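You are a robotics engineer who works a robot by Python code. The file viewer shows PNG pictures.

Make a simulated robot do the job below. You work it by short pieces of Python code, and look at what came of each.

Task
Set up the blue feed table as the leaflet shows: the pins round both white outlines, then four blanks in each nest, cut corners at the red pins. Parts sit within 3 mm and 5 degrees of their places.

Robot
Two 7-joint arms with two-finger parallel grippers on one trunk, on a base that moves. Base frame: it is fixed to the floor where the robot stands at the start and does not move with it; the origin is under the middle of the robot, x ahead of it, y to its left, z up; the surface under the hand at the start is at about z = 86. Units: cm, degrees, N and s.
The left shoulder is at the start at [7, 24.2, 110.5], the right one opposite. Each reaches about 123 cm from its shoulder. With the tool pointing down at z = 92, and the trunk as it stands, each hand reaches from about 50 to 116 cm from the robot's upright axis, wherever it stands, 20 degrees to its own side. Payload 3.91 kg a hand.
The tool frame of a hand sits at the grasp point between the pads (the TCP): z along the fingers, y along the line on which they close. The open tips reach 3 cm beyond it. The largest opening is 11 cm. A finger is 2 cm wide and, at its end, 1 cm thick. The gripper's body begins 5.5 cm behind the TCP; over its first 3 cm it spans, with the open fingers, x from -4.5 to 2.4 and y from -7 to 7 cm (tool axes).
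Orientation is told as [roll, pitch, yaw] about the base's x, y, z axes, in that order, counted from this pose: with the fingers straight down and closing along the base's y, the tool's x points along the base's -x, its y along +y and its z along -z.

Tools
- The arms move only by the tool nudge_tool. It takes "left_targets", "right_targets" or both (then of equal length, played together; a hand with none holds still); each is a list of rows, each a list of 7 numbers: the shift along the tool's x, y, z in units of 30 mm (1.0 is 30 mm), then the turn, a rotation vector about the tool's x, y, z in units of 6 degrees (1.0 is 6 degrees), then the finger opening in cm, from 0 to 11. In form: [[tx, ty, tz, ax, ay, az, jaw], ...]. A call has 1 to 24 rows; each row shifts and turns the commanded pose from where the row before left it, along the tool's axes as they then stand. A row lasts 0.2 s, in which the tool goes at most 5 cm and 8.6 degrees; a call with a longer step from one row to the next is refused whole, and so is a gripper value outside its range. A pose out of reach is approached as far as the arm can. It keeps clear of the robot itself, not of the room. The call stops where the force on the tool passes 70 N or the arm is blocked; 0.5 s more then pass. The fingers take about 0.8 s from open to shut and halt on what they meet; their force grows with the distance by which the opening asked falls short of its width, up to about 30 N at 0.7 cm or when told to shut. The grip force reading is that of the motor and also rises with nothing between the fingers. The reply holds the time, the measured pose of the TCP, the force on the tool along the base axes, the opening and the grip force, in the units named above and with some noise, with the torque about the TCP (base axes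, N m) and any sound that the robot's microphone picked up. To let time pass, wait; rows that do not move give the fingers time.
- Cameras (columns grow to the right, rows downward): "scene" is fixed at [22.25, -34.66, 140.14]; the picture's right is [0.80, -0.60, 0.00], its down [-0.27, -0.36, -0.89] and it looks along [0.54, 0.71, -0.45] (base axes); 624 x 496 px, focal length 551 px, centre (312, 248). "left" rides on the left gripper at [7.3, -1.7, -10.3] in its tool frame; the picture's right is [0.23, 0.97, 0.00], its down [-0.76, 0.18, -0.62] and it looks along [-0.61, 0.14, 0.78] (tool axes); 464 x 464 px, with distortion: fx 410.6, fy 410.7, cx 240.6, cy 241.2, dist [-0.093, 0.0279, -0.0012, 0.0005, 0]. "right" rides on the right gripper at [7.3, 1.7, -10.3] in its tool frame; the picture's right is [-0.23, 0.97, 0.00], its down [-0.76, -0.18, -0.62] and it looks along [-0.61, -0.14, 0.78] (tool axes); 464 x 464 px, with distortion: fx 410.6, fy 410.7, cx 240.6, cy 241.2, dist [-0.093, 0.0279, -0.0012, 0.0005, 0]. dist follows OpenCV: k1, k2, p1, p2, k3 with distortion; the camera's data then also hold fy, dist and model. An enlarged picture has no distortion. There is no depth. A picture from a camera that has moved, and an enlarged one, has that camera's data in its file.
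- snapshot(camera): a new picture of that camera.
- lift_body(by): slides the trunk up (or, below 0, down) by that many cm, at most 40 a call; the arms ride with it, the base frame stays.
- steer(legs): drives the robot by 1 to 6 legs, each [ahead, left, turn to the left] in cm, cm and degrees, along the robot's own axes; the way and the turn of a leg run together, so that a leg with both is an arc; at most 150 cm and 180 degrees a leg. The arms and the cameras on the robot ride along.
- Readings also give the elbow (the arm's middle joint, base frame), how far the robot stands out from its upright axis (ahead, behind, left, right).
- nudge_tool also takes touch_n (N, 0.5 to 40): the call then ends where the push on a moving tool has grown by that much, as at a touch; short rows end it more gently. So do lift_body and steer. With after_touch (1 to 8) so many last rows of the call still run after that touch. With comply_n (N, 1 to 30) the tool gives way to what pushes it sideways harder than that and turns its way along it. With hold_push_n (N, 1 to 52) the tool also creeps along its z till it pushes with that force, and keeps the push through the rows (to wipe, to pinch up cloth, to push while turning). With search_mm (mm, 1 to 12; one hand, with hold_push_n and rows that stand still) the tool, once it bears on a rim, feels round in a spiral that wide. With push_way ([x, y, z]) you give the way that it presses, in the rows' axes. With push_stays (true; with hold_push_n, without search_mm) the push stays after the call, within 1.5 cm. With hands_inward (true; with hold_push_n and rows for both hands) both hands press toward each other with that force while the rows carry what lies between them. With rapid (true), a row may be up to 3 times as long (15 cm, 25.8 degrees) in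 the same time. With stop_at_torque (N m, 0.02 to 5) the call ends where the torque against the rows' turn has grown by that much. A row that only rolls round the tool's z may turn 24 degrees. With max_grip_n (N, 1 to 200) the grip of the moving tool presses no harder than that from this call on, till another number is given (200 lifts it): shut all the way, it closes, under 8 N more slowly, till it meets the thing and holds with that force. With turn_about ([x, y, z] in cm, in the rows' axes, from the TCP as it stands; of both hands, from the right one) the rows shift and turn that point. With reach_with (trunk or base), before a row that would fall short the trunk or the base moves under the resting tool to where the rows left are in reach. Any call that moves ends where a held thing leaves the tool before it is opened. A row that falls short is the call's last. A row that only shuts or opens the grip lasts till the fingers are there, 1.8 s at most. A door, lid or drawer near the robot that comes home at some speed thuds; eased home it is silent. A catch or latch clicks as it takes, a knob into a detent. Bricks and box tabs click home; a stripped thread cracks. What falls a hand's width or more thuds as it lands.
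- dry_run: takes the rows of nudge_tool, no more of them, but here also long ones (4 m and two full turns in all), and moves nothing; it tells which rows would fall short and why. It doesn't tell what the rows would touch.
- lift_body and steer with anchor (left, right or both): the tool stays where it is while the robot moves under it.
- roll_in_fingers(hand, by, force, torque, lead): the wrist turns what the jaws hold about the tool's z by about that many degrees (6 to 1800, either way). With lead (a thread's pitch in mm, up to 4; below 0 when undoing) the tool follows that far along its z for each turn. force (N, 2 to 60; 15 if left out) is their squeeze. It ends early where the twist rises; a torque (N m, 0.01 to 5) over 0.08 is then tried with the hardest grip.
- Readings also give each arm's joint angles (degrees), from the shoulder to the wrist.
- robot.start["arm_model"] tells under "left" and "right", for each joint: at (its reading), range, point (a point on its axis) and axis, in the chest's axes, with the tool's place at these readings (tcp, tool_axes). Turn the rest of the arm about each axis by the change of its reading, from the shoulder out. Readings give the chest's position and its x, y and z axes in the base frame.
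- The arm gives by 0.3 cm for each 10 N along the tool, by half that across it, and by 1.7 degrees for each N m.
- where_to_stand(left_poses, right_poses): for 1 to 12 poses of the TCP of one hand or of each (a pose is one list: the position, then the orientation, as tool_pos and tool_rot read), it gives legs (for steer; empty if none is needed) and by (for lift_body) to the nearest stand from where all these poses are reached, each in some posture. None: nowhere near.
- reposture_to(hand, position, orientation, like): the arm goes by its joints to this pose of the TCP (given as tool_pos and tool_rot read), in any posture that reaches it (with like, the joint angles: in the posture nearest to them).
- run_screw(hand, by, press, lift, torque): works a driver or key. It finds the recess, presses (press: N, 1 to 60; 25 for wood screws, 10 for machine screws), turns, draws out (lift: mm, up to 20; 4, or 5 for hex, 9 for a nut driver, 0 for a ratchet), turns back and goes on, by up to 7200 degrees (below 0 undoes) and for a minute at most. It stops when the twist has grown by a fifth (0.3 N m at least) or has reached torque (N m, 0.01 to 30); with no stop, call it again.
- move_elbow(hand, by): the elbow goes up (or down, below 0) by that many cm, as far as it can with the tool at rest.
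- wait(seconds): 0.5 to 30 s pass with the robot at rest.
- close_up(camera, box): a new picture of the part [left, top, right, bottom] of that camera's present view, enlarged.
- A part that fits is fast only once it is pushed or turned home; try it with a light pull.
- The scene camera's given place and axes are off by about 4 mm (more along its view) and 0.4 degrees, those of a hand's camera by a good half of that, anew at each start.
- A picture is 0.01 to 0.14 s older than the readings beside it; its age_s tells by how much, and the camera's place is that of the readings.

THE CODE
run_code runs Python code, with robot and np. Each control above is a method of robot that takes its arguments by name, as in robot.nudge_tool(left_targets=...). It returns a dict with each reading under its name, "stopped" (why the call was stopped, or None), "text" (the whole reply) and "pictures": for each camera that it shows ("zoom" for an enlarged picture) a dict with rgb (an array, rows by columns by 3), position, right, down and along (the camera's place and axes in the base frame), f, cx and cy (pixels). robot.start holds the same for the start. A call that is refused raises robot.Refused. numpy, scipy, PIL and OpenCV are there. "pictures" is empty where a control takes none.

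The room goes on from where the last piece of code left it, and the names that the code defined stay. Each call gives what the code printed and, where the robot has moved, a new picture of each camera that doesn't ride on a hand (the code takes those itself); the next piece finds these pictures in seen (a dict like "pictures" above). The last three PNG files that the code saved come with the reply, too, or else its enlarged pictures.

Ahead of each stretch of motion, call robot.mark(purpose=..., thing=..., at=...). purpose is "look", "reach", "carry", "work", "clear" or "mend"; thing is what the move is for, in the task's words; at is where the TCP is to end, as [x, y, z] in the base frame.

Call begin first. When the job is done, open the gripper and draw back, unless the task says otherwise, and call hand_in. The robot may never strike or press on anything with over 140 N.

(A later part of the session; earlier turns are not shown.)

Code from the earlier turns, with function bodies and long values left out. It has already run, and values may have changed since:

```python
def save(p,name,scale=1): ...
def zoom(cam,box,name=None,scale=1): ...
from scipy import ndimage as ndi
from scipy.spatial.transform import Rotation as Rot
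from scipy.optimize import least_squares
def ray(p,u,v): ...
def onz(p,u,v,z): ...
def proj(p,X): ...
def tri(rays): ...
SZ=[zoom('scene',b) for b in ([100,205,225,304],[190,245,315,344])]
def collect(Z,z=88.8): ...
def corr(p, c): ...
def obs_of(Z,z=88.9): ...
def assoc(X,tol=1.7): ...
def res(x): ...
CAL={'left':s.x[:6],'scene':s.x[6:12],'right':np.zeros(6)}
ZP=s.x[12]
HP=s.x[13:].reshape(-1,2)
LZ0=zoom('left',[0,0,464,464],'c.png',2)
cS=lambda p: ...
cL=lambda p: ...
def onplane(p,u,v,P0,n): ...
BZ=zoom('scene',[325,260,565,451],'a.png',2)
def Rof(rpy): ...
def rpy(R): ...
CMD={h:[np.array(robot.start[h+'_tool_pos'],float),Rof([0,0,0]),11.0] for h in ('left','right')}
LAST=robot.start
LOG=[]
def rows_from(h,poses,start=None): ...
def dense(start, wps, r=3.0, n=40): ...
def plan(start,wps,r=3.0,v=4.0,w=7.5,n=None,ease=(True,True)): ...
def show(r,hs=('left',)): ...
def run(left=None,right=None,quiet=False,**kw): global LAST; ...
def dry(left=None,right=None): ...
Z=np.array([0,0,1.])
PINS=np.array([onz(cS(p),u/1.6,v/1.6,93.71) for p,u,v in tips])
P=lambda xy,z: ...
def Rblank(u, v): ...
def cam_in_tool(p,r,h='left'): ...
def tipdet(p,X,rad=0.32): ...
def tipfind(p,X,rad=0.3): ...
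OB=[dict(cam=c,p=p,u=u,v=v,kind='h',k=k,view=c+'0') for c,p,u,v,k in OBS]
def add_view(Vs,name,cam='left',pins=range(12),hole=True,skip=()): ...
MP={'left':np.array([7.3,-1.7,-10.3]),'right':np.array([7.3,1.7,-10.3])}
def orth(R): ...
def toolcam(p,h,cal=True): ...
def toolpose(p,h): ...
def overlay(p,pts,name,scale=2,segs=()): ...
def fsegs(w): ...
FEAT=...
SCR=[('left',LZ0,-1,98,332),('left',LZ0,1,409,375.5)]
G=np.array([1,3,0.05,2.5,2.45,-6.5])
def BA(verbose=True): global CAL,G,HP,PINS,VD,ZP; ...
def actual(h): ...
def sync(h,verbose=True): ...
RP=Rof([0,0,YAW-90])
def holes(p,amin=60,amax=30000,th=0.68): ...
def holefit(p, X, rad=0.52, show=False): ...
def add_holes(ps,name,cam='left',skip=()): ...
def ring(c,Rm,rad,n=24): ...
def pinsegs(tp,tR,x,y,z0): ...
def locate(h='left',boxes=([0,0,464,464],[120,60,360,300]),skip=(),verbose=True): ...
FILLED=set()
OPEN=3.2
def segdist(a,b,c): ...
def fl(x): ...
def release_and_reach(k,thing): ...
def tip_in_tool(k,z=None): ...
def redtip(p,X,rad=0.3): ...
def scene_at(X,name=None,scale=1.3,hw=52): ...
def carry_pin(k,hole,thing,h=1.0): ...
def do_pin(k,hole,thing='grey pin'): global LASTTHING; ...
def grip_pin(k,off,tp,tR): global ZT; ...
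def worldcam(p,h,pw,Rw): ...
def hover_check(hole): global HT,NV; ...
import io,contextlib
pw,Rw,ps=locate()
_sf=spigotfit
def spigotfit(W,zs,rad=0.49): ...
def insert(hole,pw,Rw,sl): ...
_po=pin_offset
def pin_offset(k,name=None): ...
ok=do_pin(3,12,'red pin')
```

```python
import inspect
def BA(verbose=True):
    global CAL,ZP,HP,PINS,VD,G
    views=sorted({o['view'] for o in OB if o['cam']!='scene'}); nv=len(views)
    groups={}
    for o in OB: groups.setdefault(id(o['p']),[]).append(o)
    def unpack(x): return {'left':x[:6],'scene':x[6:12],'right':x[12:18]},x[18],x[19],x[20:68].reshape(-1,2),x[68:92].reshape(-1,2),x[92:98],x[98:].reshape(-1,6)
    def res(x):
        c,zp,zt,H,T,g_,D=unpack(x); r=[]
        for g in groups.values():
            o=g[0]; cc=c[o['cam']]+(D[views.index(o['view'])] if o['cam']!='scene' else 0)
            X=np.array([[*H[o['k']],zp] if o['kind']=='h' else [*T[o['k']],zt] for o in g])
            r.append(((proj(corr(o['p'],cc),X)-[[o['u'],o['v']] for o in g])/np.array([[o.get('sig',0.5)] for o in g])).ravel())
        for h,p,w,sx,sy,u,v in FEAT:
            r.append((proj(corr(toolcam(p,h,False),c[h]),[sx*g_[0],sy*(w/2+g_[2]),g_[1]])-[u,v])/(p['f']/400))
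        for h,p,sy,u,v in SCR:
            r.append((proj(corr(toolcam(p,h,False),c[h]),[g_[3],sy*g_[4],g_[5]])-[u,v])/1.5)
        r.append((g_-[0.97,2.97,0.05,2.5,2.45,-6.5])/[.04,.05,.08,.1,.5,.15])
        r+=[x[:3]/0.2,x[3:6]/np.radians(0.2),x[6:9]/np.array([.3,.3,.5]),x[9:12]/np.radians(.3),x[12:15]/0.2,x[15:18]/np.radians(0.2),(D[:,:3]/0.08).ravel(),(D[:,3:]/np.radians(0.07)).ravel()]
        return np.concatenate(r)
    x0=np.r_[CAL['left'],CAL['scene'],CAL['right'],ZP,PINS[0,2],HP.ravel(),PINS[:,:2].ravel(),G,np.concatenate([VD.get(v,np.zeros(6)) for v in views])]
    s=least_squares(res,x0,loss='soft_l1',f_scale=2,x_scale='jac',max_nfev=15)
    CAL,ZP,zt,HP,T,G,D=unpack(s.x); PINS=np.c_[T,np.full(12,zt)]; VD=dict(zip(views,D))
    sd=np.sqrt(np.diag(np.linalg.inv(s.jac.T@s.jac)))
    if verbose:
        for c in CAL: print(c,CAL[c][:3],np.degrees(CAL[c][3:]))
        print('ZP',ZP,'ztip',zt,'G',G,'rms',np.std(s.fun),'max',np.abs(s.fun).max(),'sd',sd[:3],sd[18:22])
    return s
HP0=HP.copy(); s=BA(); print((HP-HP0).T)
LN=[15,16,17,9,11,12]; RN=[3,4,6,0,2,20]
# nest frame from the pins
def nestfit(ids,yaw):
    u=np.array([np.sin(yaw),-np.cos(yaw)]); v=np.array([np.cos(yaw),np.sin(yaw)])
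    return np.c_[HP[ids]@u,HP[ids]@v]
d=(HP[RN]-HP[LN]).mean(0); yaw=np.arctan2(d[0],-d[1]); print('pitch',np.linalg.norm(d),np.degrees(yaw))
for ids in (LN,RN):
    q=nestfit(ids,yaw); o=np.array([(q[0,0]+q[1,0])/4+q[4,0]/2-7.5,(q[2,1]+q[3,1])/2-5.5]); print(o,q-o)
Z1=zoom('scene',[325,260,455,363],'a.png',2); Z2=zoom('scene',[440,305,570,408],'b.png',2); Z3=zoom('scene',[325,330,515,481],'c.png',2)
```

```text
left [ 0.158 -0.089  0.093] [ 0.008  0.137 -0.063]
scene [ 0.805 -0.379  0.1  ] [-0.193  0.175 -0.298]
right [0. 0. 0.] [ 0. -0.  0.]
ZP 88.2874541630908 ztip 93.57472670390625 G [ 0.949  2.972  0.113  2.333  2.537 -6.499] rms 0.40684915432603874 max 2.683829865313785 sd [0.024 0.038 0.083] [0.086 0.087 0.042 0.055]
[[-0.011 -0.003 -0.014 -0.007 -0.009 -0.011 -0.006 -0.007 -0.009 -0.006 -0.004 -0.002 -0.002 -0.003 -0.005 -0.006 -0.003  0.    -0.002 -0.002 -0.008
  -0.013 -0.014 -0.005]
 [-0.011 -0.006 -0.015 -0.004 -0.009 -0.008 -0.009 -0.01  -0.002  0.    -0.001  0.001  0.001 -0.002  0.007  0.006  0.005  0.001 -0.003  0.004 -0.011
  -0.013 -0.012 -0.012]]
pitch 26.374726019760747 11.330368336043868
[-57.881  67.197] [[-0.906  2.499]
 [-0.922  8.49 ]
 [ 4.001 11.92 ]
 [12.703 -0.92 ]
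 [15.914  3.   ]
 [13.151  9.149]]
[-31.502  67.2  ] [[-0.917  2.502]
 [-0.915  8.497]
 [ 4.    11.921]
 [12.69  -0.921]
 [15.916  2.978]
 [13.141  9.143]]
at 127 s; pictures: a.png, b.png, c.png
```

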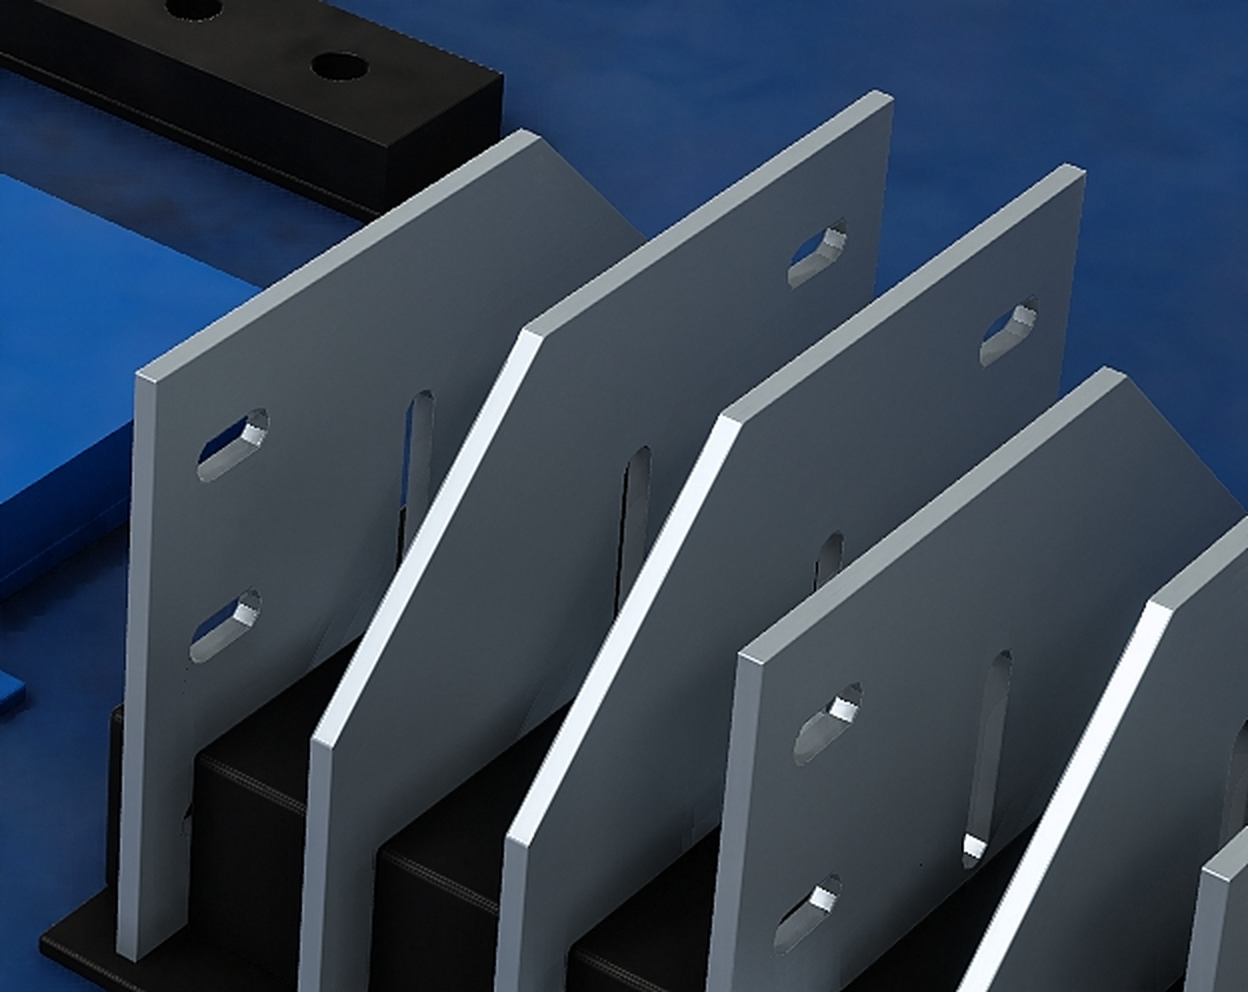

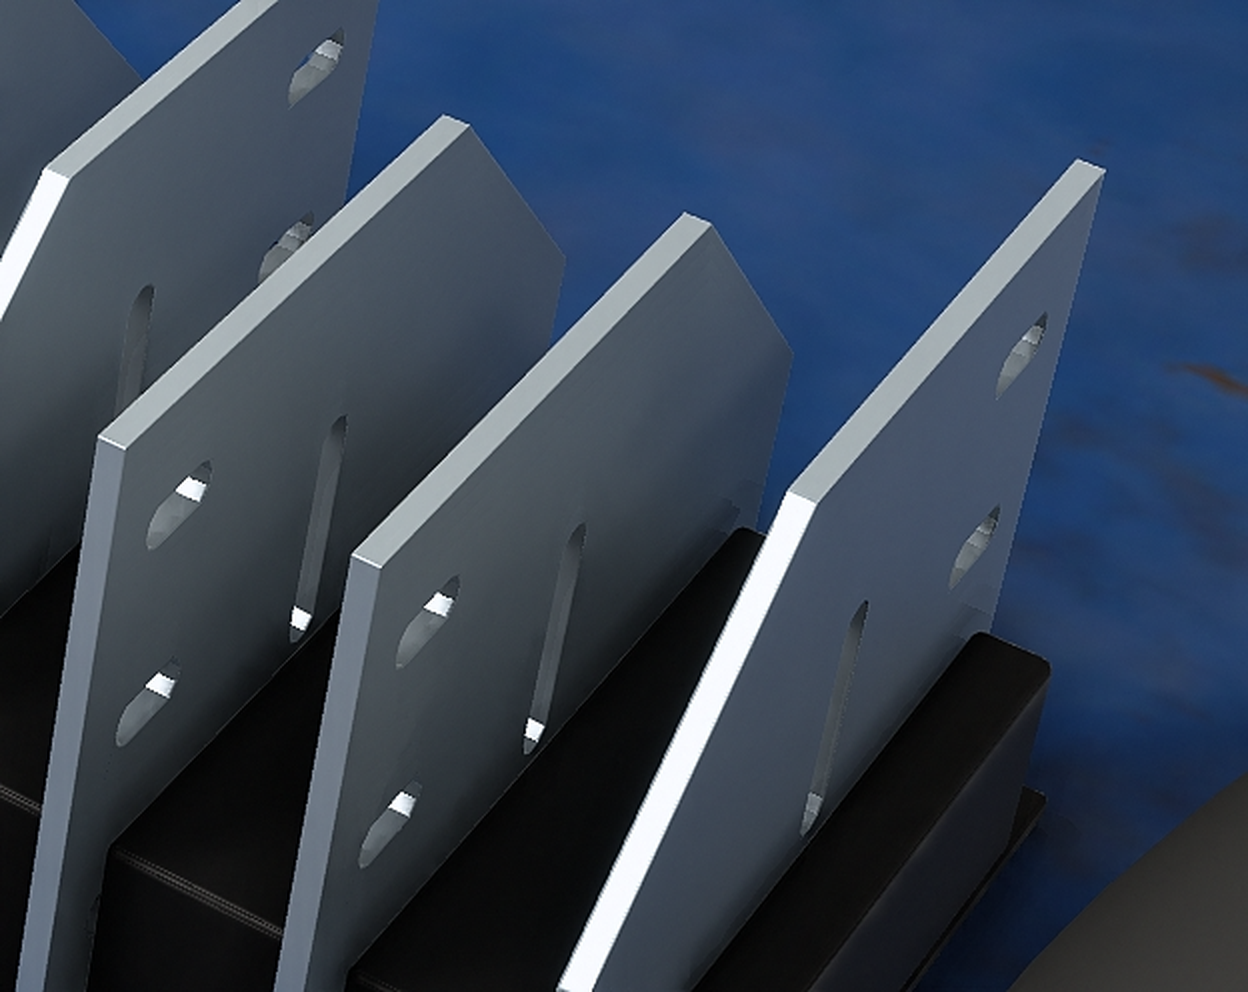

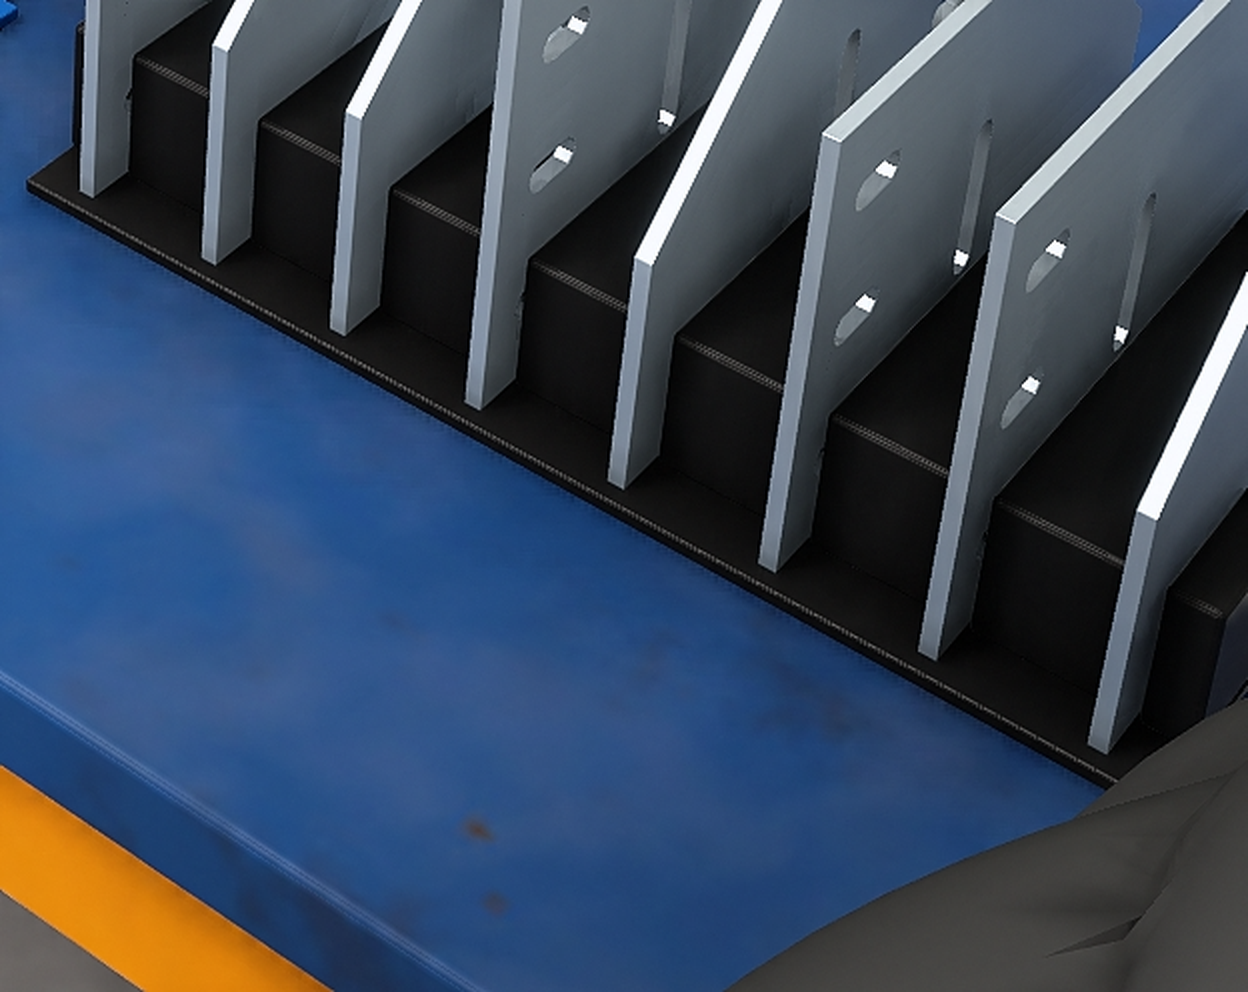

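```python
YAW=np.degrees(yaw); U=np.array([np.sin(yaw),-np.cos(yaw),0]); V=np.array([np.cos(yaw),np.sin(yaw),0])
NEST={'L':-57.881*U+67.197*V,'R':-31.502*U+67.2*V}
c0,c1,c2,c3,c4=(0,0),(15,0),(15,6),(10,11),(0,11); POLY=np.array([c0,c1,c2,c3,c4],float)
TYPE='ABBABAAB'
PK=[[(Z1,c4,(157,380),(136,373)),(Z1,c3,(541,136),(521,128)),(Z1,c0,(136,962),(117,952))],
[(Z1,c2,(331,746),(311,738)),(Z1,c3,(545,337),(524,329)),(Z1,c4,(894,97),(875,90)),(Z3,c1,(217,265),(202,258))],
[(Z1,c2,(528,845),(506,836)),(Z1,c3,(742,421),(720,413)),(Z1,c4,(1086,171),(1066,163)),(Z3,c1,(346,335),(331,328))],
[(Z1,c4,(762,663),(738,654)),(Z1,c3,(1125,375),(1104,367)),(Z3,c0,(481,410),(465,402))],
[(Z2,c3,(69,176),(46,168)),(Z3,c2,(651,265),(635,258)),(Z3,c1,(625,489),(608,481)),(BZ,c4,(811,179),(798,173))],
[(Z2,c4,(126,447),(98,436)),(Z2,c3,(470,125),(445,115)),(Z2,c2,(566,259),None),(Z3,c0,(776,572),(759,563))],
[(Z2,c4,(381,568),(351,555)),(Z2,c3,(710,222),(684,212)),(Z2,c2,(793,354),None),(Z3,c0,(937,660),(918,650))],
[(Z2,c3,(817,501),(787,490)),(Z2,c4,(1106,170),(1079,159)),(Z3,c2,(1156,520),(1137,511)),(Z3,c1,(1109,754),(1089,744))]]
def rackpose(i,x,zb):
    # x: centre of the bottom edge (2), yaw, lean
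    s=1 if TYPE[i]=='A' else -1
    Rr=Rot.from_euler('xz',[x[3],x[2]],degrees=True).as_matrix()
    u=Rr@np.array([s,0,0.]); v=Rr@Z; Rb=np.array([u,v,np.cross(u,v)]).T
    return np.array([x[0],x[1],zb])-7.5*u,Rb
def res(x):
    r=[]
    for i in range(8):
        o,Rb=rackpose(i,x[2+4*i:6+4*i],x[0]); s=1 if TYPE[i]=='A' else -1
        for p,c,a,b in PK[i]:
            for uvp,sg in ((a,1),(b,-1)):
                if uvp: r+=list(proj(cS(p),o+Rb@np.array([*c,s*sg*x[1]/2]))-np.array(uvp)/2)
    return np.array(r)
x0=np.r_[86.3,0.4,np.concatenate([[70,16-3.4*i,11,0] for i in range(8)])]
s=least_squares(res,x0); print(s.x[:2],np.std(s.fun)); print(s.x[2:].reshape(8,4))
TH=0.4; RACK=[rackpose(i,s.x[2+4*i:6+4*i],s.x[0]) for i in range(8)]
print('divider top',onplane(cS(Z1),197/2,752/2,RACK[0][0]-RACK[0][1][:,2]*-0.3,RACK[0][1][:,2]))
# rest bar of the right nest, from the earlier enlarged picture
p=cS(SZ[2]); b=onz(p,166,338,ZP); t=onplane(p,166,305,b,np.array([0.54,0.71,0])); print('bar',b,t,(b-NEST['R'])@U,(b-NEST['R'])@V)
b2=onz(p,324,245,ZP); print((b2-NEST['R'])@U,(b2-NEST['R'])@V)
q=cL(LZ0)
for uv in [(704,294),(720,294),(676,431),(692,432)]:
    X=onz(q,uv[0]/2,uv[1]/2,ZP+(1.0 if uv[1]>400 else 0))-NEST['L']; print(X@U,X@V)
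for uv,z in [((887,169),ZP),((0,139),ZP),((900,72),85.9),((20,40),85.9)]:
    X=onz(q,uv[0]/2,uv[1]/2,z)-NEST['L']; print('edge',X@U,X@V)
```

```text
[86.408  0.385] 0.3887563443456064
[[74.742 17.933 11.328 -0.022]
 [75.441 14.375 11.248 -0.088]
 [76.168 10.815 11.157 -0.349]
 [76.84   7.319 11.361 -0.086]
 [77.55   3.776 11.364 -0.126]
 [78.275  0.243 11.237 -0.037]
 [78.97  -3.283 11.334 -0.049]
 [79.696 -6.875 11.093 -0.351]]
divider top [68.672 16.412 89.907]
bar [63.056 32.612 88.287] [63.091 32.585 89.404] 11.914410200496842 1.0343880480703362
11.79406057613916 7.613458281851116
2.6678536002634536 1.023336217697947
1.7403657984145766 0.9911044232188313
2.783967263975156 9.993343850892598
1.7419226516460857 10.035323089617366
edge -5.421186202604928 -6.281505809899238
edge 40.47506839869805 -6.170717635572094
edge -5.58345980745302 -10.412016428690583
edge 39.19318414087199 -10.301526812018993
at 127 s; pictures: none, as the robot has not moved
```

```python
AM=robot.start['arm_model']
def rodr(a,t):
    K=np.array([[0,-a[2],a[1]],[a[2],0,-a[0]],[-a[1],a[0],0]]); return np.eye(3)+np.sin(t)*K+(1-np.cos(t))*K@K
AX={h:np.array(AM[h]['axis'])/np.linalg.norm(AM[h]['axis'],axis=1)[:,None] for h in AM}; PT={h:np.array(AM[h]['point']) for h in AM}
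RNG={h:np.array(AM[h]['range']) for h in AM}
CH=[np.array([1.6,1.0,109.8]),orth(np.array(LAST['chest axes']).T)]
def fk(h,q,back=0):
    R=CH[1].copy(); t=CH[0]+[-back,0,0]; pts=[];axs=[]
    for i in range(7):
        pts.append(R@PT[h][i]+t); axs.append(R@AX[h][i])
        Ri=rodr(AX[h][i],np.radians(q[i]-AM[h]['at'][i])); t=t+R@(PT[h][i]-Ri@PT[h][i]); R=R@Ri
    return R@np.array(AM[h]['tcp'])+t,R@np.array(AM[h]['tool_axes']).T,np.array(pts),np.array(axs)
for h in ('left','right'):
    f=fk(h,LAST[h+'_joint angles']); print(f[0]-LAST[h+'_tool_pos'],rpy(f[1]),f[2][3]-LAST[h+'_elbow'])
def jac(h,q,back):
    p,R,pts,axs=fk(h,q,back); return p,R,pts,np.r_[np.cross(axs,p-pts).T,axs.T*20]
def ik(h,q,p,R,back,ez=None,it=30):
    q=np.array(q,float)
    for _ in range(it):
        a,A,pts,J=jac(h,q,back); e=np.r_[p-a,Rot.from_matrix(R@A.T).as_rotvec()*20]
        if ez is not None:
            _,_,pts,axs=fk(h,q,back); je=np.cross(axs,pts[3]-pts)[:,2]; je[3:]=0; J=np.r_[J,je[None]]; e=np.r_[e,ez-pts[3][2]]
        if np.linalg.norm(e)<0.01: break
        dq=J.T@np.linalg.solve(J@J.T+0.5*np.eye(len(e)),e); dq*=min(1,0.3/np.abs(dq).max()); q+=np.degrees(dq)
    return q,np.linalg.norm(e),pts
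def track(h,q,poses,back,ez=None):
    out=[]
    for p,R,j in poses:
        q,e,pts=ik(h,q,p,R,back,ez); out.append((q,e,pts))
    return out
UG=7.1; DL=2.0; DR=2.5
def Rb_of(u,v): return np.array([u,v,np.cross(u,v)]).T
ML=np.array([[1,0,0],[0,0,-1],[0,1,0]]).T   # left tool axes in blank axes: x=u, y=-n, z=v
def left_on(o,Rb): return o+Rb@np.array([UG,DL-3,0]),Rb@ML
def right_on(o,Rb,s): return o+Rb@np.array([UG,11-DR+3,0]),Rb@np.array([[s,0,0],[0,0,s],[0,-1,0]]).T
def nestpose(n,k,th,lift=0,vfar=10.97):
    t=np.radians(th); v=V*np.cos(t)-Z*np.sin(t); Rb=Rb_of(U,v)
    # lower far edge on the stack (first blank: on the far end of the long bar)
    vc=10.0 if k==0 else 11.0
    o=NEST[n]+vfar*V-Rb@np.array([0,11,TH/2]); o=o*[1,1,0]
    o[2]=ZREST+TH*k+lift-(Rb@np.array([0,vc,-TH/2]))[2]
    return o,Rb
ZREST=ZP+1.15
def handpose(c,az,roll=0,tilt=0):
    a=np.radians(az); v=np.array([np.sin(a),-np.cos(a),0]); u=np.cross(v,Z); Rb=Rb_of(u,v)@rodr([1,0,0],np.radians(tilt))@rodr([0,1,0],np.radians(roll))
    return np.array(c,float)-Rb@np.array([UG,5.5,0]),Rb
def summ(tr):
    Q=np.array([t[0] for t in tr]); print('  min',Q.min(0).round(),'max',Q.max(0).round(),'end',Q[-1].round(),'err',max(t[1] for t in tr).round(2),'elbow',tr[-1][2][3].round(),'minz',min(t[2][3][2] for t in tr).round())
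    return Q[-1]
back=15
for ez in (None,125):
  print('elbow z',ez)
  o,Rb=handpose([66,33,108],25)
  q=LAST['left_joint angles']; st=[CMD['left'][0],RP,3]; hl=[*left_on(o,Rb),3]
  q=summ(track('left',q,plan(st,[hl]),back,ez))
  for n in 'LR':
    nl=[*left_on(*nestpose(n,0,10)),0]; q2=summ(track('left',q,plan(hl,[nl]),back,ez))
  q=LAST['right_joint angles']; st=[CMD['right'][0],Rof([0,0,0]),3]
  for i in (0,7):
    s=-1 if TYPE[i]=='A' else 1; pk=[*right_on(*RACK[i],s),3]; print('right',i)
    q1=summ(track('right',q,plan(st,[pk]),back,ez))
    summ(track('right',q1,plan(pk,[[*right_on(o,Rb,s),3]]),back,ez))
print(RNG['left'].T)
```

```text
[-0.119  0.125  0.337] [  0.644   0.164 -78.745] [ 0.648  0.224 -0.605]
[-0.25  -0.053  0.184] [ 0.162 -0.346 -0.092] [ 0.929  0.493 -0.439]
elbow z None
  min [-59. 107.  31.  81. 117. -78. -63.] max [-50. 125.  50. 104. 201. -39. -18.] end [-59. 107.  50. 104. 201. -39. -18.] err 0.0 elbow [ 10.  76. 118.] minz 118.0
  min [ -82.   86.   49.  105.  201.  -39. -169.] max [-58. 106.  66. 121. 348.  -5. -19.] end [ -82.   86.   65.  121.  348.  -39. -169.] err 0.01 elbow [ -7.  79. 108.] minz 108.0
  min [-162.  100.   51.  105.  173.  -36.  -61.] max [-59. 131. 160. 128. 237.  66. -19.] end [-162.  131.  158.  128.  173.   66.  -33.] err 0.01 elbow [ 8. 64. 76.] minz 76.0
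right 0
  min [  92.    4.  -85.   56.  -91.   96. -130.] max [ 103.    5.  -80.   65.  -85.  107. -127.] end [  92.    4.  -85.   65.  -91.   96. -130.] err 0.01 elbow [ 47. -24. 112.] minz 112.0
  min [  74.  -14.  -84.   24.  -90.   62. -129.] max [ 92.   7. -62.  68. -32. 126.  17.] end [ 74.   7. -64.  68. -33.  62.  17.] err 0.0 elbow [ 45. -27.  97.] minz 97.0
right 7
  min [  91.    5.  -84.   56.  -91.   97. -143.] max [ 103.   23.  -80.   71.  -85.  107. -127.] end [  91.   23.  -84.   71.  -91.   97. -143.] err 0.01 elbow [ 44. -41. 111.] minz 111.0
  min [  66.    2.  -83.   68.  -90.   69. -155.] max [  91.   22.  -49.   71.  -50.   96. -143.] end [  66.    2.  -49.   68.  -50.   69. -155.] err 0.0 elbow [ 43. -23.  90.] minz 90.0
elbow z 125
  min [-55. 114.  28.  81. 111. -79. -61.] max [-43. 122.  42. 104. 217. -44. -28.] end [-43. 114.  28. 104. 217. -44. -31.] err 0.0 elbow [ 11.  73. 125.] minz 125.0
  min [ -42.  109.  -17.  105.  219.  -47. -137.] max [-12. 114.  26. 121. 336. -24. -33.] end [ -15.  109.  -17.  121.  336.  -47. -137.] err 0.01 elbow [  1.  76. 125.] minz 125.0
  min [ -57.  113.   20.  105.  219.  -73. -145.] max [-38. 125.  29. 128. 355. -23. -33.] end [ -57.  125.   29.  128.  355.  -73. -144.] err 0.01 elbow [ 22.  68. 125.] minz 125.0
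right 0
  min [ 106.    1. -113.   56.  -80.   79. -134.] max [ 108.    5.  -85.   65.  -64.  104. -127.] end [ 108.    1. -113.   65.  -64.   79. -134.] err 0.0 elbow [ 45. -22. 125.] minz 125.0
  min [ 108.  -22. -172.   33.  -63.   66. -133.] max [ 112.    4. -113.   68.   65.  115.  -24.] end [ 109.    4. -126.   68.   43.   66.  -24.] err 3.73 elbow [ 45. -24. 125.] minz 125.0
right 7
  min [ 106.    6. -115.   56.  -80.   79. -146.] max [ 109.   20.  -85.   71.  -67.  104. -128.] end [ 109.   20. -115.   71.  -67.   79. -146.] err 0.0 elbow [ 43. -39. 125.] minz 125.0
  min [ 108.    4. -126.   68.  -65.   60. -204.] max [ 109.   20. -114.   71.   43.   79. -147.] end [ 109.    4. -126.   68.   43.   66. -204.] err 0.0 elbow [ 45. -24. 125.] minz 125.0
[[ -66.  -23. -147.    2. -164. -115. -172.]
 [ 170.  147.  147.  144.  164.  115.  172.]]
at 127 s; pictures: none, as the robot has not moved
```

```python
def wrap(a): return (a+180)%360-180
def sols(h,p,R,back,ezs=(70,80,90,100,110,120,130)):
    out=[]
    seeds={'left':[[-20,90,20,110,100,-60,0],[10,60,30,110,60,-60,0]],'right':[[90,10,-80,70,-80,80,-100],[50,15,-40,70,-80,80,-100]]}[h]
    for ez in ezs:
        for s in seeds:
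            q,e,pts=ik(h,s,p,R,back,ez,it=80)
            if e<0.1:
                q=wrap(q)
                if (q[5]>0)!=(h=='right'): q[4]=wrap(q[4]+180); q[5]*=-1; q[6]=wrap(q[6]+180)
                m=np.minimum(q-RNG[h][:,0],RNG[h][:,1]-q)
                if m[:4].min()>0: out.append((ez,q,m.min(),pts[3])); break
    return out
def pr(name,S):
    print(name)
    for ez,q,m,e in S: print('   ',ez,q.round(),'margin',round(m),'elbow',e.round())
for n in 'LR': pr('nest '+n,sols('left',*left_on(*nestpose(n,0,10)),back))
for c,az in (([62,34,112],11),([62,34,112],40)):
    o,Rb=handpose(c,az); pr(f'L hand {c} {az}',sols('left',*left_on(o,Rb),back)); pr('R hand B',sols('right',*right_on(o,Rb,1),back))
for i in (0,7): pr('pick %d'%i,sols('right',*right_on(*RACK[i],-1 if TYPE[i]=='A' else 1),back))
```

```text
nest L
    70 [ -4.  41.  22. 121.  24. -46. 111.] margin 23 elbow [-7. 62. 70.]
    80 [-12.  55.  18. 121.  16. -40. 134.] margin 23 elbow [-10.  70.  80.]
    90 [-19.  67.  16. 121.   6. -38. 155.] margin 17 elbow [-10.  75.  90.]
    100 [-32.  79.  21. 121.  -4. -38. 175.] margin -3 elbow [ -9.  78. 100.]
    120 [  -8.  103.  -20.  121.  -21.  -44. -147.] margin 23 elbow [ -2.  78. 120.]
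    130 [ -21.  116.  -17.  121.  -27.  -50. -128.] margin 23 elbow [  4.  74. 130.]
nest R
    70 [ 14.  40. -14. 128.  -6. -65. 137.] margin 16 elbow [ 7. 59. 70.]
    80 [ 22.  54. -28. 128.  -7. -66. 154.] margin 16 elbow [ 8. 67. 80.]
    90 [ 36.  64. -47. 128.  -7. -68. 168.] margin 4 elbow [11. 72. 90.]
    100 [  62.   69.  -78.  128.   -7.  -70. -179.] margin -7 elbow [ 13.  74. 100.]
    110 [  94.   68. -114.  128.   -7.  -71. -166.] margin 6 elbow [ 16.  74. 110.]
    120 [ -64.  120.   39.  128.   -6.  -73. -152.] margin 2 elbow [ 20.  71. 120.]
    130 [ -52.  132.   21.  128.   -4.  -74. -136.] margin 14 elbow [ 24.  64. 130.]
L hand [62, 34, 112] 11
    80 [ 36.  43.   1.  99. 125. -76.  44.] margin 39 elbow [19. 62. 80.]
    90 [ 40.  59. -18.  99. 143. -63.  31.] margin 21 elbow [14. 71. 90.]
    100 [ 54.  70. -43.  99. 161. -57.  17.] margin 3 elbow [ 11.  75. 100.]
    110 [ 90.  75. -88.  99. 179. -55.   3.] margin -15 elbow [ 10.  76. 110.]
    120 [ -53.  109.   46.   99. -163.  -56.  -12.] margin 1 elbow [ 10.  75. 120.]
    130 [ -36.  119.   20.   99. -146.  -62.  -26.] margin 18 elbow [ 12.  71. 130.]
R hand B
    80 [  53.   -7.  -29.   86.  -87.   68. -132.] margin 16 elbow [ 37. -15.  80.]
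    90 [  66.    8.  -53.   86.  -60.   47. -139.] margin 31 elbow [ 43. -29.  90.]
    100 [  78.   15.  -71.   86.  -34.   36. -154.] margin 18 elbow [ 45. -34. 100.]
    110 [  90.   17.  -88.   86.   -4.   32. -176.] margin -4 elbow [ 46. -36. 110.]
    120 [ 102.   16. -104.   86.   28.   34.  162.] margin 10 elbow [ 45. -35. 120.]
    130 [ 114.   11. -122.   86.   54.   44.  145.] margin 25 elbow [ 43. -31. 130.]
L hand [62, 34, 112] 40
    70 [ 29.  28.  17. 118.  86. -72.  66.] margin 26 elbow [18. 51. 70.]
    80 [ 23.  51.   4. 118. 100. -47.  65.] margin 26 elbow [ 9. 67. 80.]
    90 [ 23.  65.  -6. 118. 114. -33.  58.] margin 26 elbow [ 5. 74. 90.]
    100 [ 33.  77. -23. 118. 135. -22.  42.] margin 26 elbow [  3.  77. 100.]
    110 [ 90.  84. -87. 118. 174. -16.   8.] margin -10 elbow [  2.  78. 110.]
    120 [ -29.  103.   24.  118. -144.  -20.  -30.] margin 20 elbow [  2.  77. 120.]
    130 [ -19.  114.    7.  118. -118.  -29.  -50.] margin 26 elbow [  4.  74. 130.]
R hand B
    90 [  65.  -11.  -31.   60.  -62.   92. -150.] margin 12 elbow [ 42. -12.  90.]
    100 [  78.    1.  -64.   60.  -28.   78. -164.] margin 8 elbow [ 46. -22. 100.]
    110 [  90.    5.  -87.   60.   -2.   74. -178.] margin -6 elbow [ 47. -24. 110.]
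    120 [ 102.    3. -111.   60.   23.   77.  169.] margin 3 elbow [ 46. -23. 120.]
    130 [ 115.   -6. -139.   60.   54.   87.  156.] margin 8 elbow [ 42. -15. 130.]
pick 0
    90 [  64.  -16.  -26.   65. -159.  127. -153.] margin -12 elbow [40. -7. 90.]
    100 [  78.   -1.  -59.   65. -117.  112. -134.] margin 3 elbow [ 46. -20. 100.]
    110 [  90.    4.  -81.   65.  -95.   98. -131.] margin 17 elbow [ 47. -23. 110.]
    120 [ 102.    3. -102.   65.  -75.   85. -132.] margin 26 elbow [ 46. -23. 120.]
    130 [ 114.   -2. -125.   65.  -51.   72. -139.] margin 21 elbow [ 43. -19. 130.]
pick 7
    90 [  65.    5.  -29.   71. -144.  126. -159.] margin -11 elbow [ 43. -27.  90.]
    100 [  77.   18.  -58.   71. -113.  112. -146.] margin 3 elbow [ 44. -37. 100.]
    110 [  90.   22.  -81.   71.  -94.   98. -143.] margin 17 elbow [ 44. -41. 110.]
    120 [ 102.   22. -104.   71.  -76.   86. -144.] margin 28 elbow [ 43. -40. 120.]
    130 [ 115.   16. -128.   71.  -56.   73. -150.] margin 19 elbow [ 42. -36. 130.]
at 127 s; pictures: none, as the robot has not moved
```

```python
CH0=CH[0].copy()
back=0; CH[0]=CH0+[0,0,15]
E=(85,95,105,115,125,135,145)
for n in 'LR': pr('nest '+n,sols('left',*left_on(*nestpose(n,0,10)),back,E))
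for c,az in (([64,34,114],20),([64,34,114],40)):
    o,Rb=handpose(c,az); pr(f'L hand {c} {az}',sols('left',*left_on(o,Rb),back,E)); pr('R hand B',sols('right',*right_on(o,Rb,1),back,E))
for i in (0,7): pr('pick %d'%i,sols('right',*right_on(*RACK[i],-1 if TYPE[i]=='A' else 1),back,E))
CH[0]=CH0.copy()
print(np.array([np.r_[r['left_tool_pos'],r['left_elbow'][2],r['left_joint angles']] for r,_ in LOG[::4]]).round())
```

```text
nest L
    85 [-31.  33.  30. 126.  20. -26. 112.] margin 18 elbow [-12.  56.  85.]
    95 [-40.  46.  26. 126.  -8. -25. 151.] margin 18 elbow [-13.  65.  95.]
    105 [ -50.   58.   26.  126.  -29.  -29. -179.] margin -7 elbow [-11.  72. 105.]
    115 [ -65.   70.   32.  126.  -41.  -38. -157.] margin 1 elbow [ -6.  76. 115.]
    135 [ -14.  104.  -40.  126.  -47.  -62. -126.] margin 18 elbow [ 13.  78. 135.]
nest R
    85 [-14.  43. -11. 136. -27. -54. 153.] margin 8 elbow [ 1. 61. 85.]
    95 [ -6.  58. -26. 136. -31. -63. 172.] margin 0 elbow [ 8. 70. 95.]
    105 [  15.   70.  -53.  136.  -32.  -71. -174.] margin -2 elbow [ 16.  75. 105.]
    115 [  62.   73. -104.  136.  -31.  -79. -160.] margin 8 elbow [ 24.  76. 115.]
    125 [  97.   64. -146.  136.  -27.  -87. -145.] margin 1 elbow [ 34.  72. 125.]
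L hand [64, 34, 114] 20
    85 [  5.  41.  19. 119. 120. -68.  42.] margin 25 elbow [15. 61. 85.]
    95 [ -2.  56.  13. 119. 135. -55.  30.] margin 25 elbow [11. 70. 95.]
    105 [ -7.  68.   9. 119. 150. -47.  16.] margin 14 elbow [  9.  75. 105.]
    115 [-12.  80.   6. 119. 169. -42.  -0.] margin -5 elbow [  9.  78. 115.]
    125 [  11.   91.  -24.  119. -172.  -42.  -19.] margin -8 elbow [ 11.  79. 125.]
    135 [ -15.  103.   -6.  119. -153.  -46.  -36.] margin 11 elbow [ 14.  78. 135.]
    145 [ -21.  116.  -10.  119. -136.  -54.  -51.] margin 25 elbow [ 19.  74. 145.]
R hand B
    85 [  39.   -3.  -36.   98.  -83.   69. -137.] margin 20 elbow [ 44. -19.  85.]
    95 [  54.   11.  -57.   98.  -60.   48. -145.] margin 27 elbow [ 52. -31.  95.]
    105 [  67.   17.  -73.   98.  -38.   37. -160.] margin 12 elbow [ 57. -36. 105.]
    115 [ 79.  19. -88.  98. -10.  31. 179.] margin -7 elbow [ 59. -38. 115.]
    125 [  91.   18. -103.   98.   20.   32.  156.] margin 16 elbow [ 60. -37. 125.]
    135 [ 103.   14. -118.   98.   46.   40.  137.] margin 29 elbow [ 60. -33. 135.]
    145 [ 115.    5. -133.   98.   66.   52.  125.] margin 14 elbow [ 58. -26. 145.]
L hand [64, 34, 114] 40
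    85 [ -5.  41.  23. 131. 103. -49.  54.] margin 13 elbow [ 8. 62. 85.]
    95 [-13.  55.  20. 131. 114. -34.  47.] margin 13 elbow [ 4. 70. 95.]
    105 [-22.  67.  21. 131. 133. -23.  31.] margin 13 elbow [  3.  75. 105.]
    115 [-39.  77.  31. 131. 167. -17.  -1.] margin -3 elbow [  4.  78. 115.]
    135 [   9.  102.  -31.  131. -123.  -27.  -64.] margin 13 elbow [  9.  78. 135.]
    145 [  -9.  114.  -21.  131. -109.  -40.  -75.] margin 13 elbow [ 14.  75. 145.]
R hand B
    95 [  54.    2.  -50.   83.  -53.   74. -154.] margin 18 elbow [ 53. -23.  95.]
    105 [  67.    9.  -70.   83.  -31.   63. -166.] margin 6 elbow [ 58. -29. 105.]
    115 [ 79.  12. -87.  83. -10.  59. 180.] margin -8 elbow [ 61. -31. 115.]
    125 [  91.   11. -103.   83.   11.   59.  165.] margin 7 elbow [ 62. -30. 125.]
    135 [ 103.    6. -120.   83.   32.   64.  151.] margin 21 elbow [ 61. -26. 135.]
    145 [ 115.   -4. -140.   83.   55.   76.  137.] margin 7 elbow [ 58. -17. 145.]
pick 0
    95 [  54.    1.  -53.   90. -132.  119. -126.] margin -4 elbow [ 53. -22.  95.]
    105 [  67.    8.  -70.   90. -114.  106. -117.] margin 9 elbow [ 58. -28. 105.]
    115 [  79.   11.  -85.   90. -101.   93. -113.] margin 22 elbow [ 61. -30. 115.]
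    125 [  91.   10. -100.   90.  -89.   81. -112.] margin 33 elbow [ 62. -30. 125.]
    135 [ 102.    7. -114.   90.  -77.   68. -114.] margin 30 elbow [ 61. -27. 135.]
    145 [ 114.   -1. -130.   90.  -59.   54. -120.] margin 17 elbow [ 58. -20. 145.]
pick 7
    85 [  39.   -1.  -17.   97. -167.  134. -168.] margin -19 elbow [ 44. -21.  85.]
    95 [  52.   20.  -44.   97. -127.  119. -139.] margin -4 elbow [ 50. -40.  95.]
    105 [  64.   29.  -63.   97. -112.  106. -131.] margin 9 elbow [ 53. -47. 105.]
    115 [  77.   32.  -81.   97. -101.   93. -128.] margin 22 elbow [ 54. -50. 115.]
    125 [  91.   32. -100.   97.  -91.   81. -127.] margin 34 elbow [ 55. -49. 125.]
    135 [ 104.   28. -118.   97.  -80.   68. -128.] margin 29 elbow [ 56. -47. 135.]
    145 [ 116.   20. -136.   97.  -65.   54. -133.] margin 11 elbow [ 55. -40. 145.]
[[  68.   67.  110.  130.  -18.  113.   19.   96.  111.  -87.  -37.]
 [  56.   58.   97.  110.   -8.   88.   17.  120.   92.  -98.  -49.]
 [  80.   72.   93.  127.  -48.  121.   27.   77.  116.  -71.  -76.]
 [  61.   55.   93.  123.  -22.  105.   15.  117.   99.  -78.  -48.]
 [  57.   71.   93.   99.  -11.   77.   25.  108.   81. -106.  -67.]
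 [  63.   73.   95.  116.  -15.   96.   15.  100.   95.  -88.  -68.]
 [  83.   57.   93.  130.  -50.  128.   30.   85.  117.  -68.  -63.]
 [  84.   53.   93.  131.  -51.  130.   32.   87.  117.  -67.  -60.]
 [  62.   46.   93.  131.  -30.  117.   20.  121.  104.  -68.  -39.]
 [  68.   47.   93.  132.  -36.  121.   24.  113.  107.  -66.  -43.]
 [  62.   32.   95.  138.  -35.  130.   28.  126.  110.  -61.  -26.]
 [  87.   38.   93.  133.  -55.  140.   37.   88.  120.  -64.  -49.]
 [  66.   29.   93.  137.  -43.  134.   33.  121.  109.  -60.  -24.]
 [  72.   43.   93.  132.  -44.  126.   32.  109.  109.  -66.  -42.]
 [  71.   33.   95.  136.  -44.  132.   34.  113.  112.  -64.  -33.]
 [  82.   64.   93.  127.  -51.  123.   32.   82.  114.  -71.  -68.]]
at 127 s; pictures: none, as the robot has not moved
```

```python
p0,Rc,_=CMD['left']
robot.mark(purpose='clear',thing='red pin',at=fl(P(p0,108)))
run(left=[[p0,Rc,OPEN]],quiet=True)
r=run(left=plan(CMD['left'],[[P(p0,108),RP,2.6]],v=3.6))
robot.mark(purpose='reach',thing='blank',at=fl(CMD['right'][0]))
r=robot.steer(legs=[[-15,0,0]],anchor='right'); LAST=r; print(r['text'])
pw,Rw,ps=locate(); print(pw,rpy(Rw)); save(ps[-1],'a.png',1.5)
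print(actual('right')[0])
```

```text
left t 129.6 pos [66.29, 58.92, 108.01] rot [-0.2, 0.0, -78.7] err [0.219 0.094 0.01 ] F [-1.1, -0.3, -0.7] M [0.02, 0.03, -0.01] w 2.64 gf 0.0 q [-21.5, 110.5, 26.0, 104.5, 108.9, -88.1, -56.1] stop: None
clock: 133.5
left_tool_pos: [51.28, 58.96, 108.04]
left_tool_rot: [-0.1, 0.0, -78.7]
left_wrist_force: [0.4, 0.9, -0.7]
left_moment: [0.01, -0.04, -0.02]
left_grip_width: 2.64
left_finger_force: 0.0
left_joint angles: [-21.3, 110.5, 26.0, 104.6, 108.8, -88.1, -56.0]
left_elbow: [2.75, 74.39, 128.2]
right_tool_pos: [77.04, 11.33, 119.75]
right_tool_rot: [-0.2, 0.0, 0.0]
right_wrist_force: [-0.4, -0.2, -0.4]
right_moment: [0.0, 0.04, 0.03]
right_grip_width: 11.03
right_finger_force: 0.0
right_joint angles: [104.3, 4.9, -79.5, 56.2, -84.6, 107.1, -126.6]
right_elbow: [44.46, -25.21, 124.57]
trunk travel left (down, up): [-54.9, 39.1]
robot x, y, heading: [-14.98, -0.2, 0.1]
stands out: [98.2, 27.0, 84.1, 33.8]
chest position: [-13.83, 0.53, 110.36]
chest axes: [[1.0, -0.0002, -0.0093], [0.0002, 1.0, -0.0048], [0.0093, 0.0048, 0.9999]]
locate [1, 8, 5, 7] shift [ 0.054 -0.041 -0.042] rms 0.4
[ 51.166  58.865 107.946] [ -0.113   0.058 -78.648]
[ 76.927  11.304 119.686]
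at 134 s; pictures: scene, a.png
```

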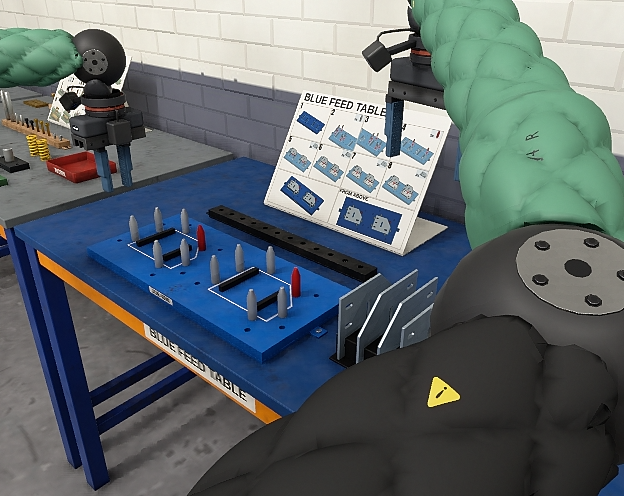

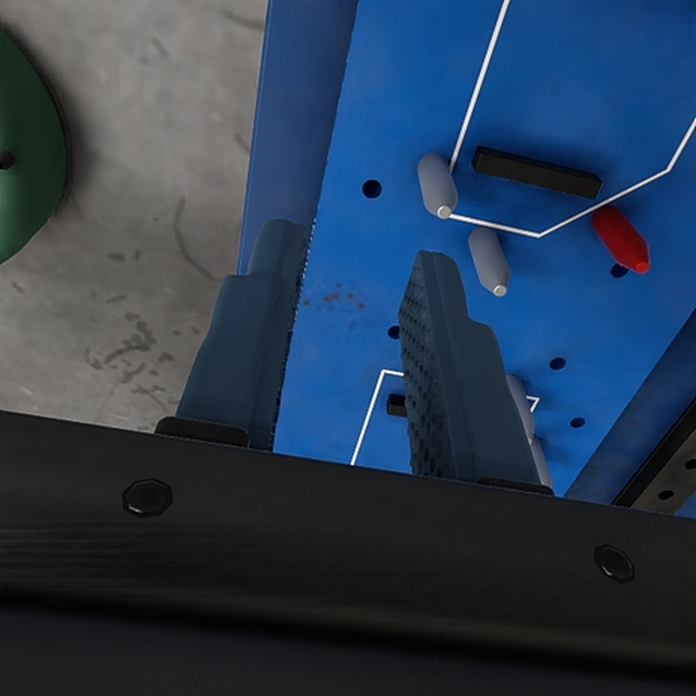

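```python
CMD['left']=[pw,Rw,2.6]; CMD['right']=[np.array([76.98,11.32,119.72]),Rof([-0.1,0,0]),11.0]
for n,ids,nm in (('L',LN,'a.png'),('R',RN,'b.png')):
    SW=scene_at(NEST[n]+7.5*U+5.5*V+91*Z,hw=55); overlay(cS(SW),[],nm,1.6,sum([ring(P(HP[k],ZP+5.5),np.eye(3),0.3) for k in ids],[]))
back=14.85
ZTAB=85.95
def box_pts(x0,x1,y0,y1,z0,z1,st=1.0):
    g=[np.linspace(a,b,max(2,int(np.ceil((b-a)/st))+1)) for a,b in ((x0,x1),(y0,y1),(z0,z1))]
    X=np.stack(np.meshgrid(*g,indexing='ij'),-1).reshape(-1,3)
    on=np.zeros(len(X),bool)
    for i,gg in enumerate(g): on|=(X[:,i]==gg[0])|(X[:,i]==gg[-1])
    return X[on]
def hand_boxes(h,w):
    B=[(-2.4,2.4,-5.5,5.5,-10.6,-5.5),(-4.5,-2.4,-1.8,1.8,-10,-6),(-4,4,-4,4,-15,-10.6),(-5.5,5.5,-5.5,5.5,-24.5,-14.5)]
    cy=MP[h][1]; B.append((5.8,10.5,cy-2.3,cy+2.3,-13.5,-8.8))
    F=[]
    for s in (-1,1):
        a,b=sorted((s*w/2,s*(w/2+1.0))); F.append((-1,1,a,b,0.5,3)); a,b=sorted((s*w/2,s*(w/2+1.5))); F.append((-1.1,1.1,a,b,-5.5,0.5))
    return B,F
def sdbox(X,b):
    lo=np.array(b[0::2]);hi=np.array(b[1::2]); d=np.maximum(lo-X,X-hi); return np.linalg.norm(np.maximum(d,0),axis=1)+np.minimum(d.max(1),0)
BP=np.vstack([np.linspace(a,b,int(np.linalg.norm(b-a)*2)+1) for a,b in zip(POLY,np.roll(POLY,-1,0))]+[[(u,v) for u in range(1,15) for v in range(1,11) if u+v<21]])
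BP=np.vstack([np.c_[BP,np.full(len(BP),z)] for z in (-TH/2,TH/2)])
def sdblank(X,o,Rb):
    q=(X-o)@Rb; return np.maximum(sdbox(q,(0,15,0,11,-TH/2,TH/2)),(q[:,0]+q[:,1]-21)/2**.5)
LEFTIN=list(range(8))
def room(X,skip=(),pins=True):
    q=np.c_[(X-NEST['L'])@U,(X-NEST['L'])@V,X[:,2]]
    d={'table':sdbox(q,(-40,100,-10.4,70,70,ZTAB)).min(),'plate':sdbox(q,(-5.5,47,-6.25,17.8,80,ZP)).min(),'leaf':sdbox(q,(0,46,37,60,80,125)).min()}
    a=(RACK[0][0]-NEST['L']); u0=a@U; v0=a@V
    if 'div' not in skip: d['div']=sdbox(q,(u0-2,u0+27.5,v0+1.2,v0+13.8,80,90)).min()
    if pins:
        H=HP[LN+RN]; rr=np.linalg.norm(X[:,None,:2]-H[None],axis=2); z=X[:,2:3]-ZP
        rad=np.interp(z,[3.9,5.5],[0.8,0.3]); dd=np.where(z>5.5,np.hypot(np.maximum(rr-0.3,0),z-5.5),rr-rad); d['pins']=dd.min()
    for i in LEFTIN:
        if i not in skip: d['blanks']=min(d.get('blanks',99),sdblank(X,*RACK[i]).min())
    return d
def hand_pts(h,p,R,w):
    B,F=hand_boxes(h,w); return p+np.vstack([box_pts(*b) for b in B+F])@R.T
def sdhand(X,h,p,R,w,fingers=True):
    B,F=hand_boxes(h,w); q=(X-p)@R; return min(sdbox(q,b).min() for b in B+(F if fingers else []))
def fine(start,path,m=3):
    out=[];a=start
    for b in path:
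        d=Rot.from_matrix(a[1].T@b[1]).as_rotvec()
        out+=[[a[0]+(b[0]-a[0])*t,a[1]@Rot.from_rotvec(d*t).as_matrix(),a[2]+(b[2]-a[2])*t] for t in np.arange(1,m+1)/m]; a=b
    return out
def held(h,p,R):
    if h=='left': Rb=R@ML.T; return p-Rb@np.array([UG,DL-3,0]),Rb
    Rb=R@np.array([[1,0,0],[0,0,1],[0,-1,0]]); return p-Rb@np.array([UG,14-DR,0]),Rb
def check(h,start,path,holding=False,skip=(),other=None,i0=0,i1=None):
    best={}
    Fp=fine(start,path); Fo=fine(*other) if other else None
    for k,(p,R,w) in list(enumerate(Fp))[i0*3:None if i1 is None else i1*3]:
        w=max(w,0.4); X=hand_pts(h,p,R,w); d={'hand-'+a:b for a,b in room(X,skip).items()}
        if holding:
            o,Rb=held(h,p,R); Y=o+BP@Rb.T; d.update({'blank-'+a:b for a,b in room(Y,skip).items()})
        if Fo:
            po,Ro,wo=Fo[min(k,len(Fo)-1)]; oh='left' if h=='right' else 'right'
            d['hand-hand']=sdhand(X,oh,po,Ro,wo)
            if holding: d['blank-otherhand']=sdhand(Y,oh,po,Ro,wo)
        for a,b in d.items():
            if b<best.get(a,(99,))[0]: best[a]=(round(float(b),1),round(k/3,1))
    print(h,len(path),'rows',{a:b for a,b in best.items() if b[0]<6})
HO,HRb=handpose([62,33,110],25,roll=-30); print(HRb)
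HL=list(left_on(HO,HRb)); HR=list(right_on(HO,HRb,1))
pr('L',sols('left',*HL,back)); pr('R',sols('right',*HR,back))
for i in (0,6): pr('pick %d'%i,sols('right',*right_on(*RACK[i],1),back))
```

```text
[[-0.785  0.423  0.453]
 [-0.366 -0.906  0.211]
 [ 0.5    0.     0.866]]
L
    70 [ 33.  22.  19. 109.  96. -86.  87.] margin 29 elbow [23. 46. 70.]
    80 [ 27.  49.   1. 109. 119. -58.  78.] margin 35 elbow [12. 66. 80.]
    90 [ 30.  63. -13. 109. 136. -45.  66.] margin 28 elbow [ 8. 73. 90.]
    100 [ 44.  75. -36. 109. 156. -38.  50.] margin 8 elbow [  7.  76. 100.]
    110 [  91.   80.  -91.  109. -180.  -36.   30.] margin -16 elbow [  6.  77. 110.]
    120 [ -43.  106.   35.  109. -156.  -38.   10.] margin 8 elbow [  7.  76. 120.]
    130 [ -29.  117.   13.  109. -136.  -46.   -6.] margin 28 elbow [  8.  73. 130.]
R
    90 [  66.    4.  -51.   76.  -50.   64. -121.] margin 27 elbow [ 43. -25.  90.]
    100 [  78.   11.  -71.   76.  -25.   55. -134.] margin 34 elbow [ 46. -31. 100.]
    110 [  90.   13.  -90.   76.    0.   52. -150.] margin 22 elbow [ 46. -32. 110.]
    120 [ 102.   11. -109.   76.   25.   55. -166.] margin 6 elbow [ 46. -31. 120.]
    130 [ 114.    4. -130.   76.   50.   64. -179.] margin -7 elbow [ 43. -25. 130.]
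pick 0
    90 [  64.  -16.  -27.   65. -158.  126.   28.] margin -11 elbow [41. -8. 90.]
    100 [  78.   -1.  -59.   65. -116.  112.   46.] margin 3 elbow [ 46. -20. 100.]
    110 [ 90.   4. -81.  65. -94.  98.  50.] margin 17 elbow [ 47. -24. 110.]
    120 [ 102.    3. -101.   65.  -75.   85.   48.] margin 26 elbow [ 46. -23. 120.]
    130 [ 114.   -2. -125.   65.  -51.   72.   42.] margin 21 elbow [ 43. -19. 130.]
pick 6
    90 [  65.    5.  -32.   72. -140.  126.   25.] margin -11 elbow [ 43. -26.  90.]
    100 [  77.   17.  -59.   72. -111.  111.   37.] margin 4 elbow [ 45. -36. 100.]
    110 [ 90.  21. -81.  72. -93.  98.  40.] margin 17 elbow [ 45. -40. 110.]
    120 [ 102.   20. -103.   72.  -77.   85.   39.] margin 30 elbow [ 44. -39. 120.]
    130 [ 115.   15. -126.   72.  -57.   73.   33.] margin 21 elbow [ 42. -35. 130.]
at 134 s; pictures: a.png, b.png
```

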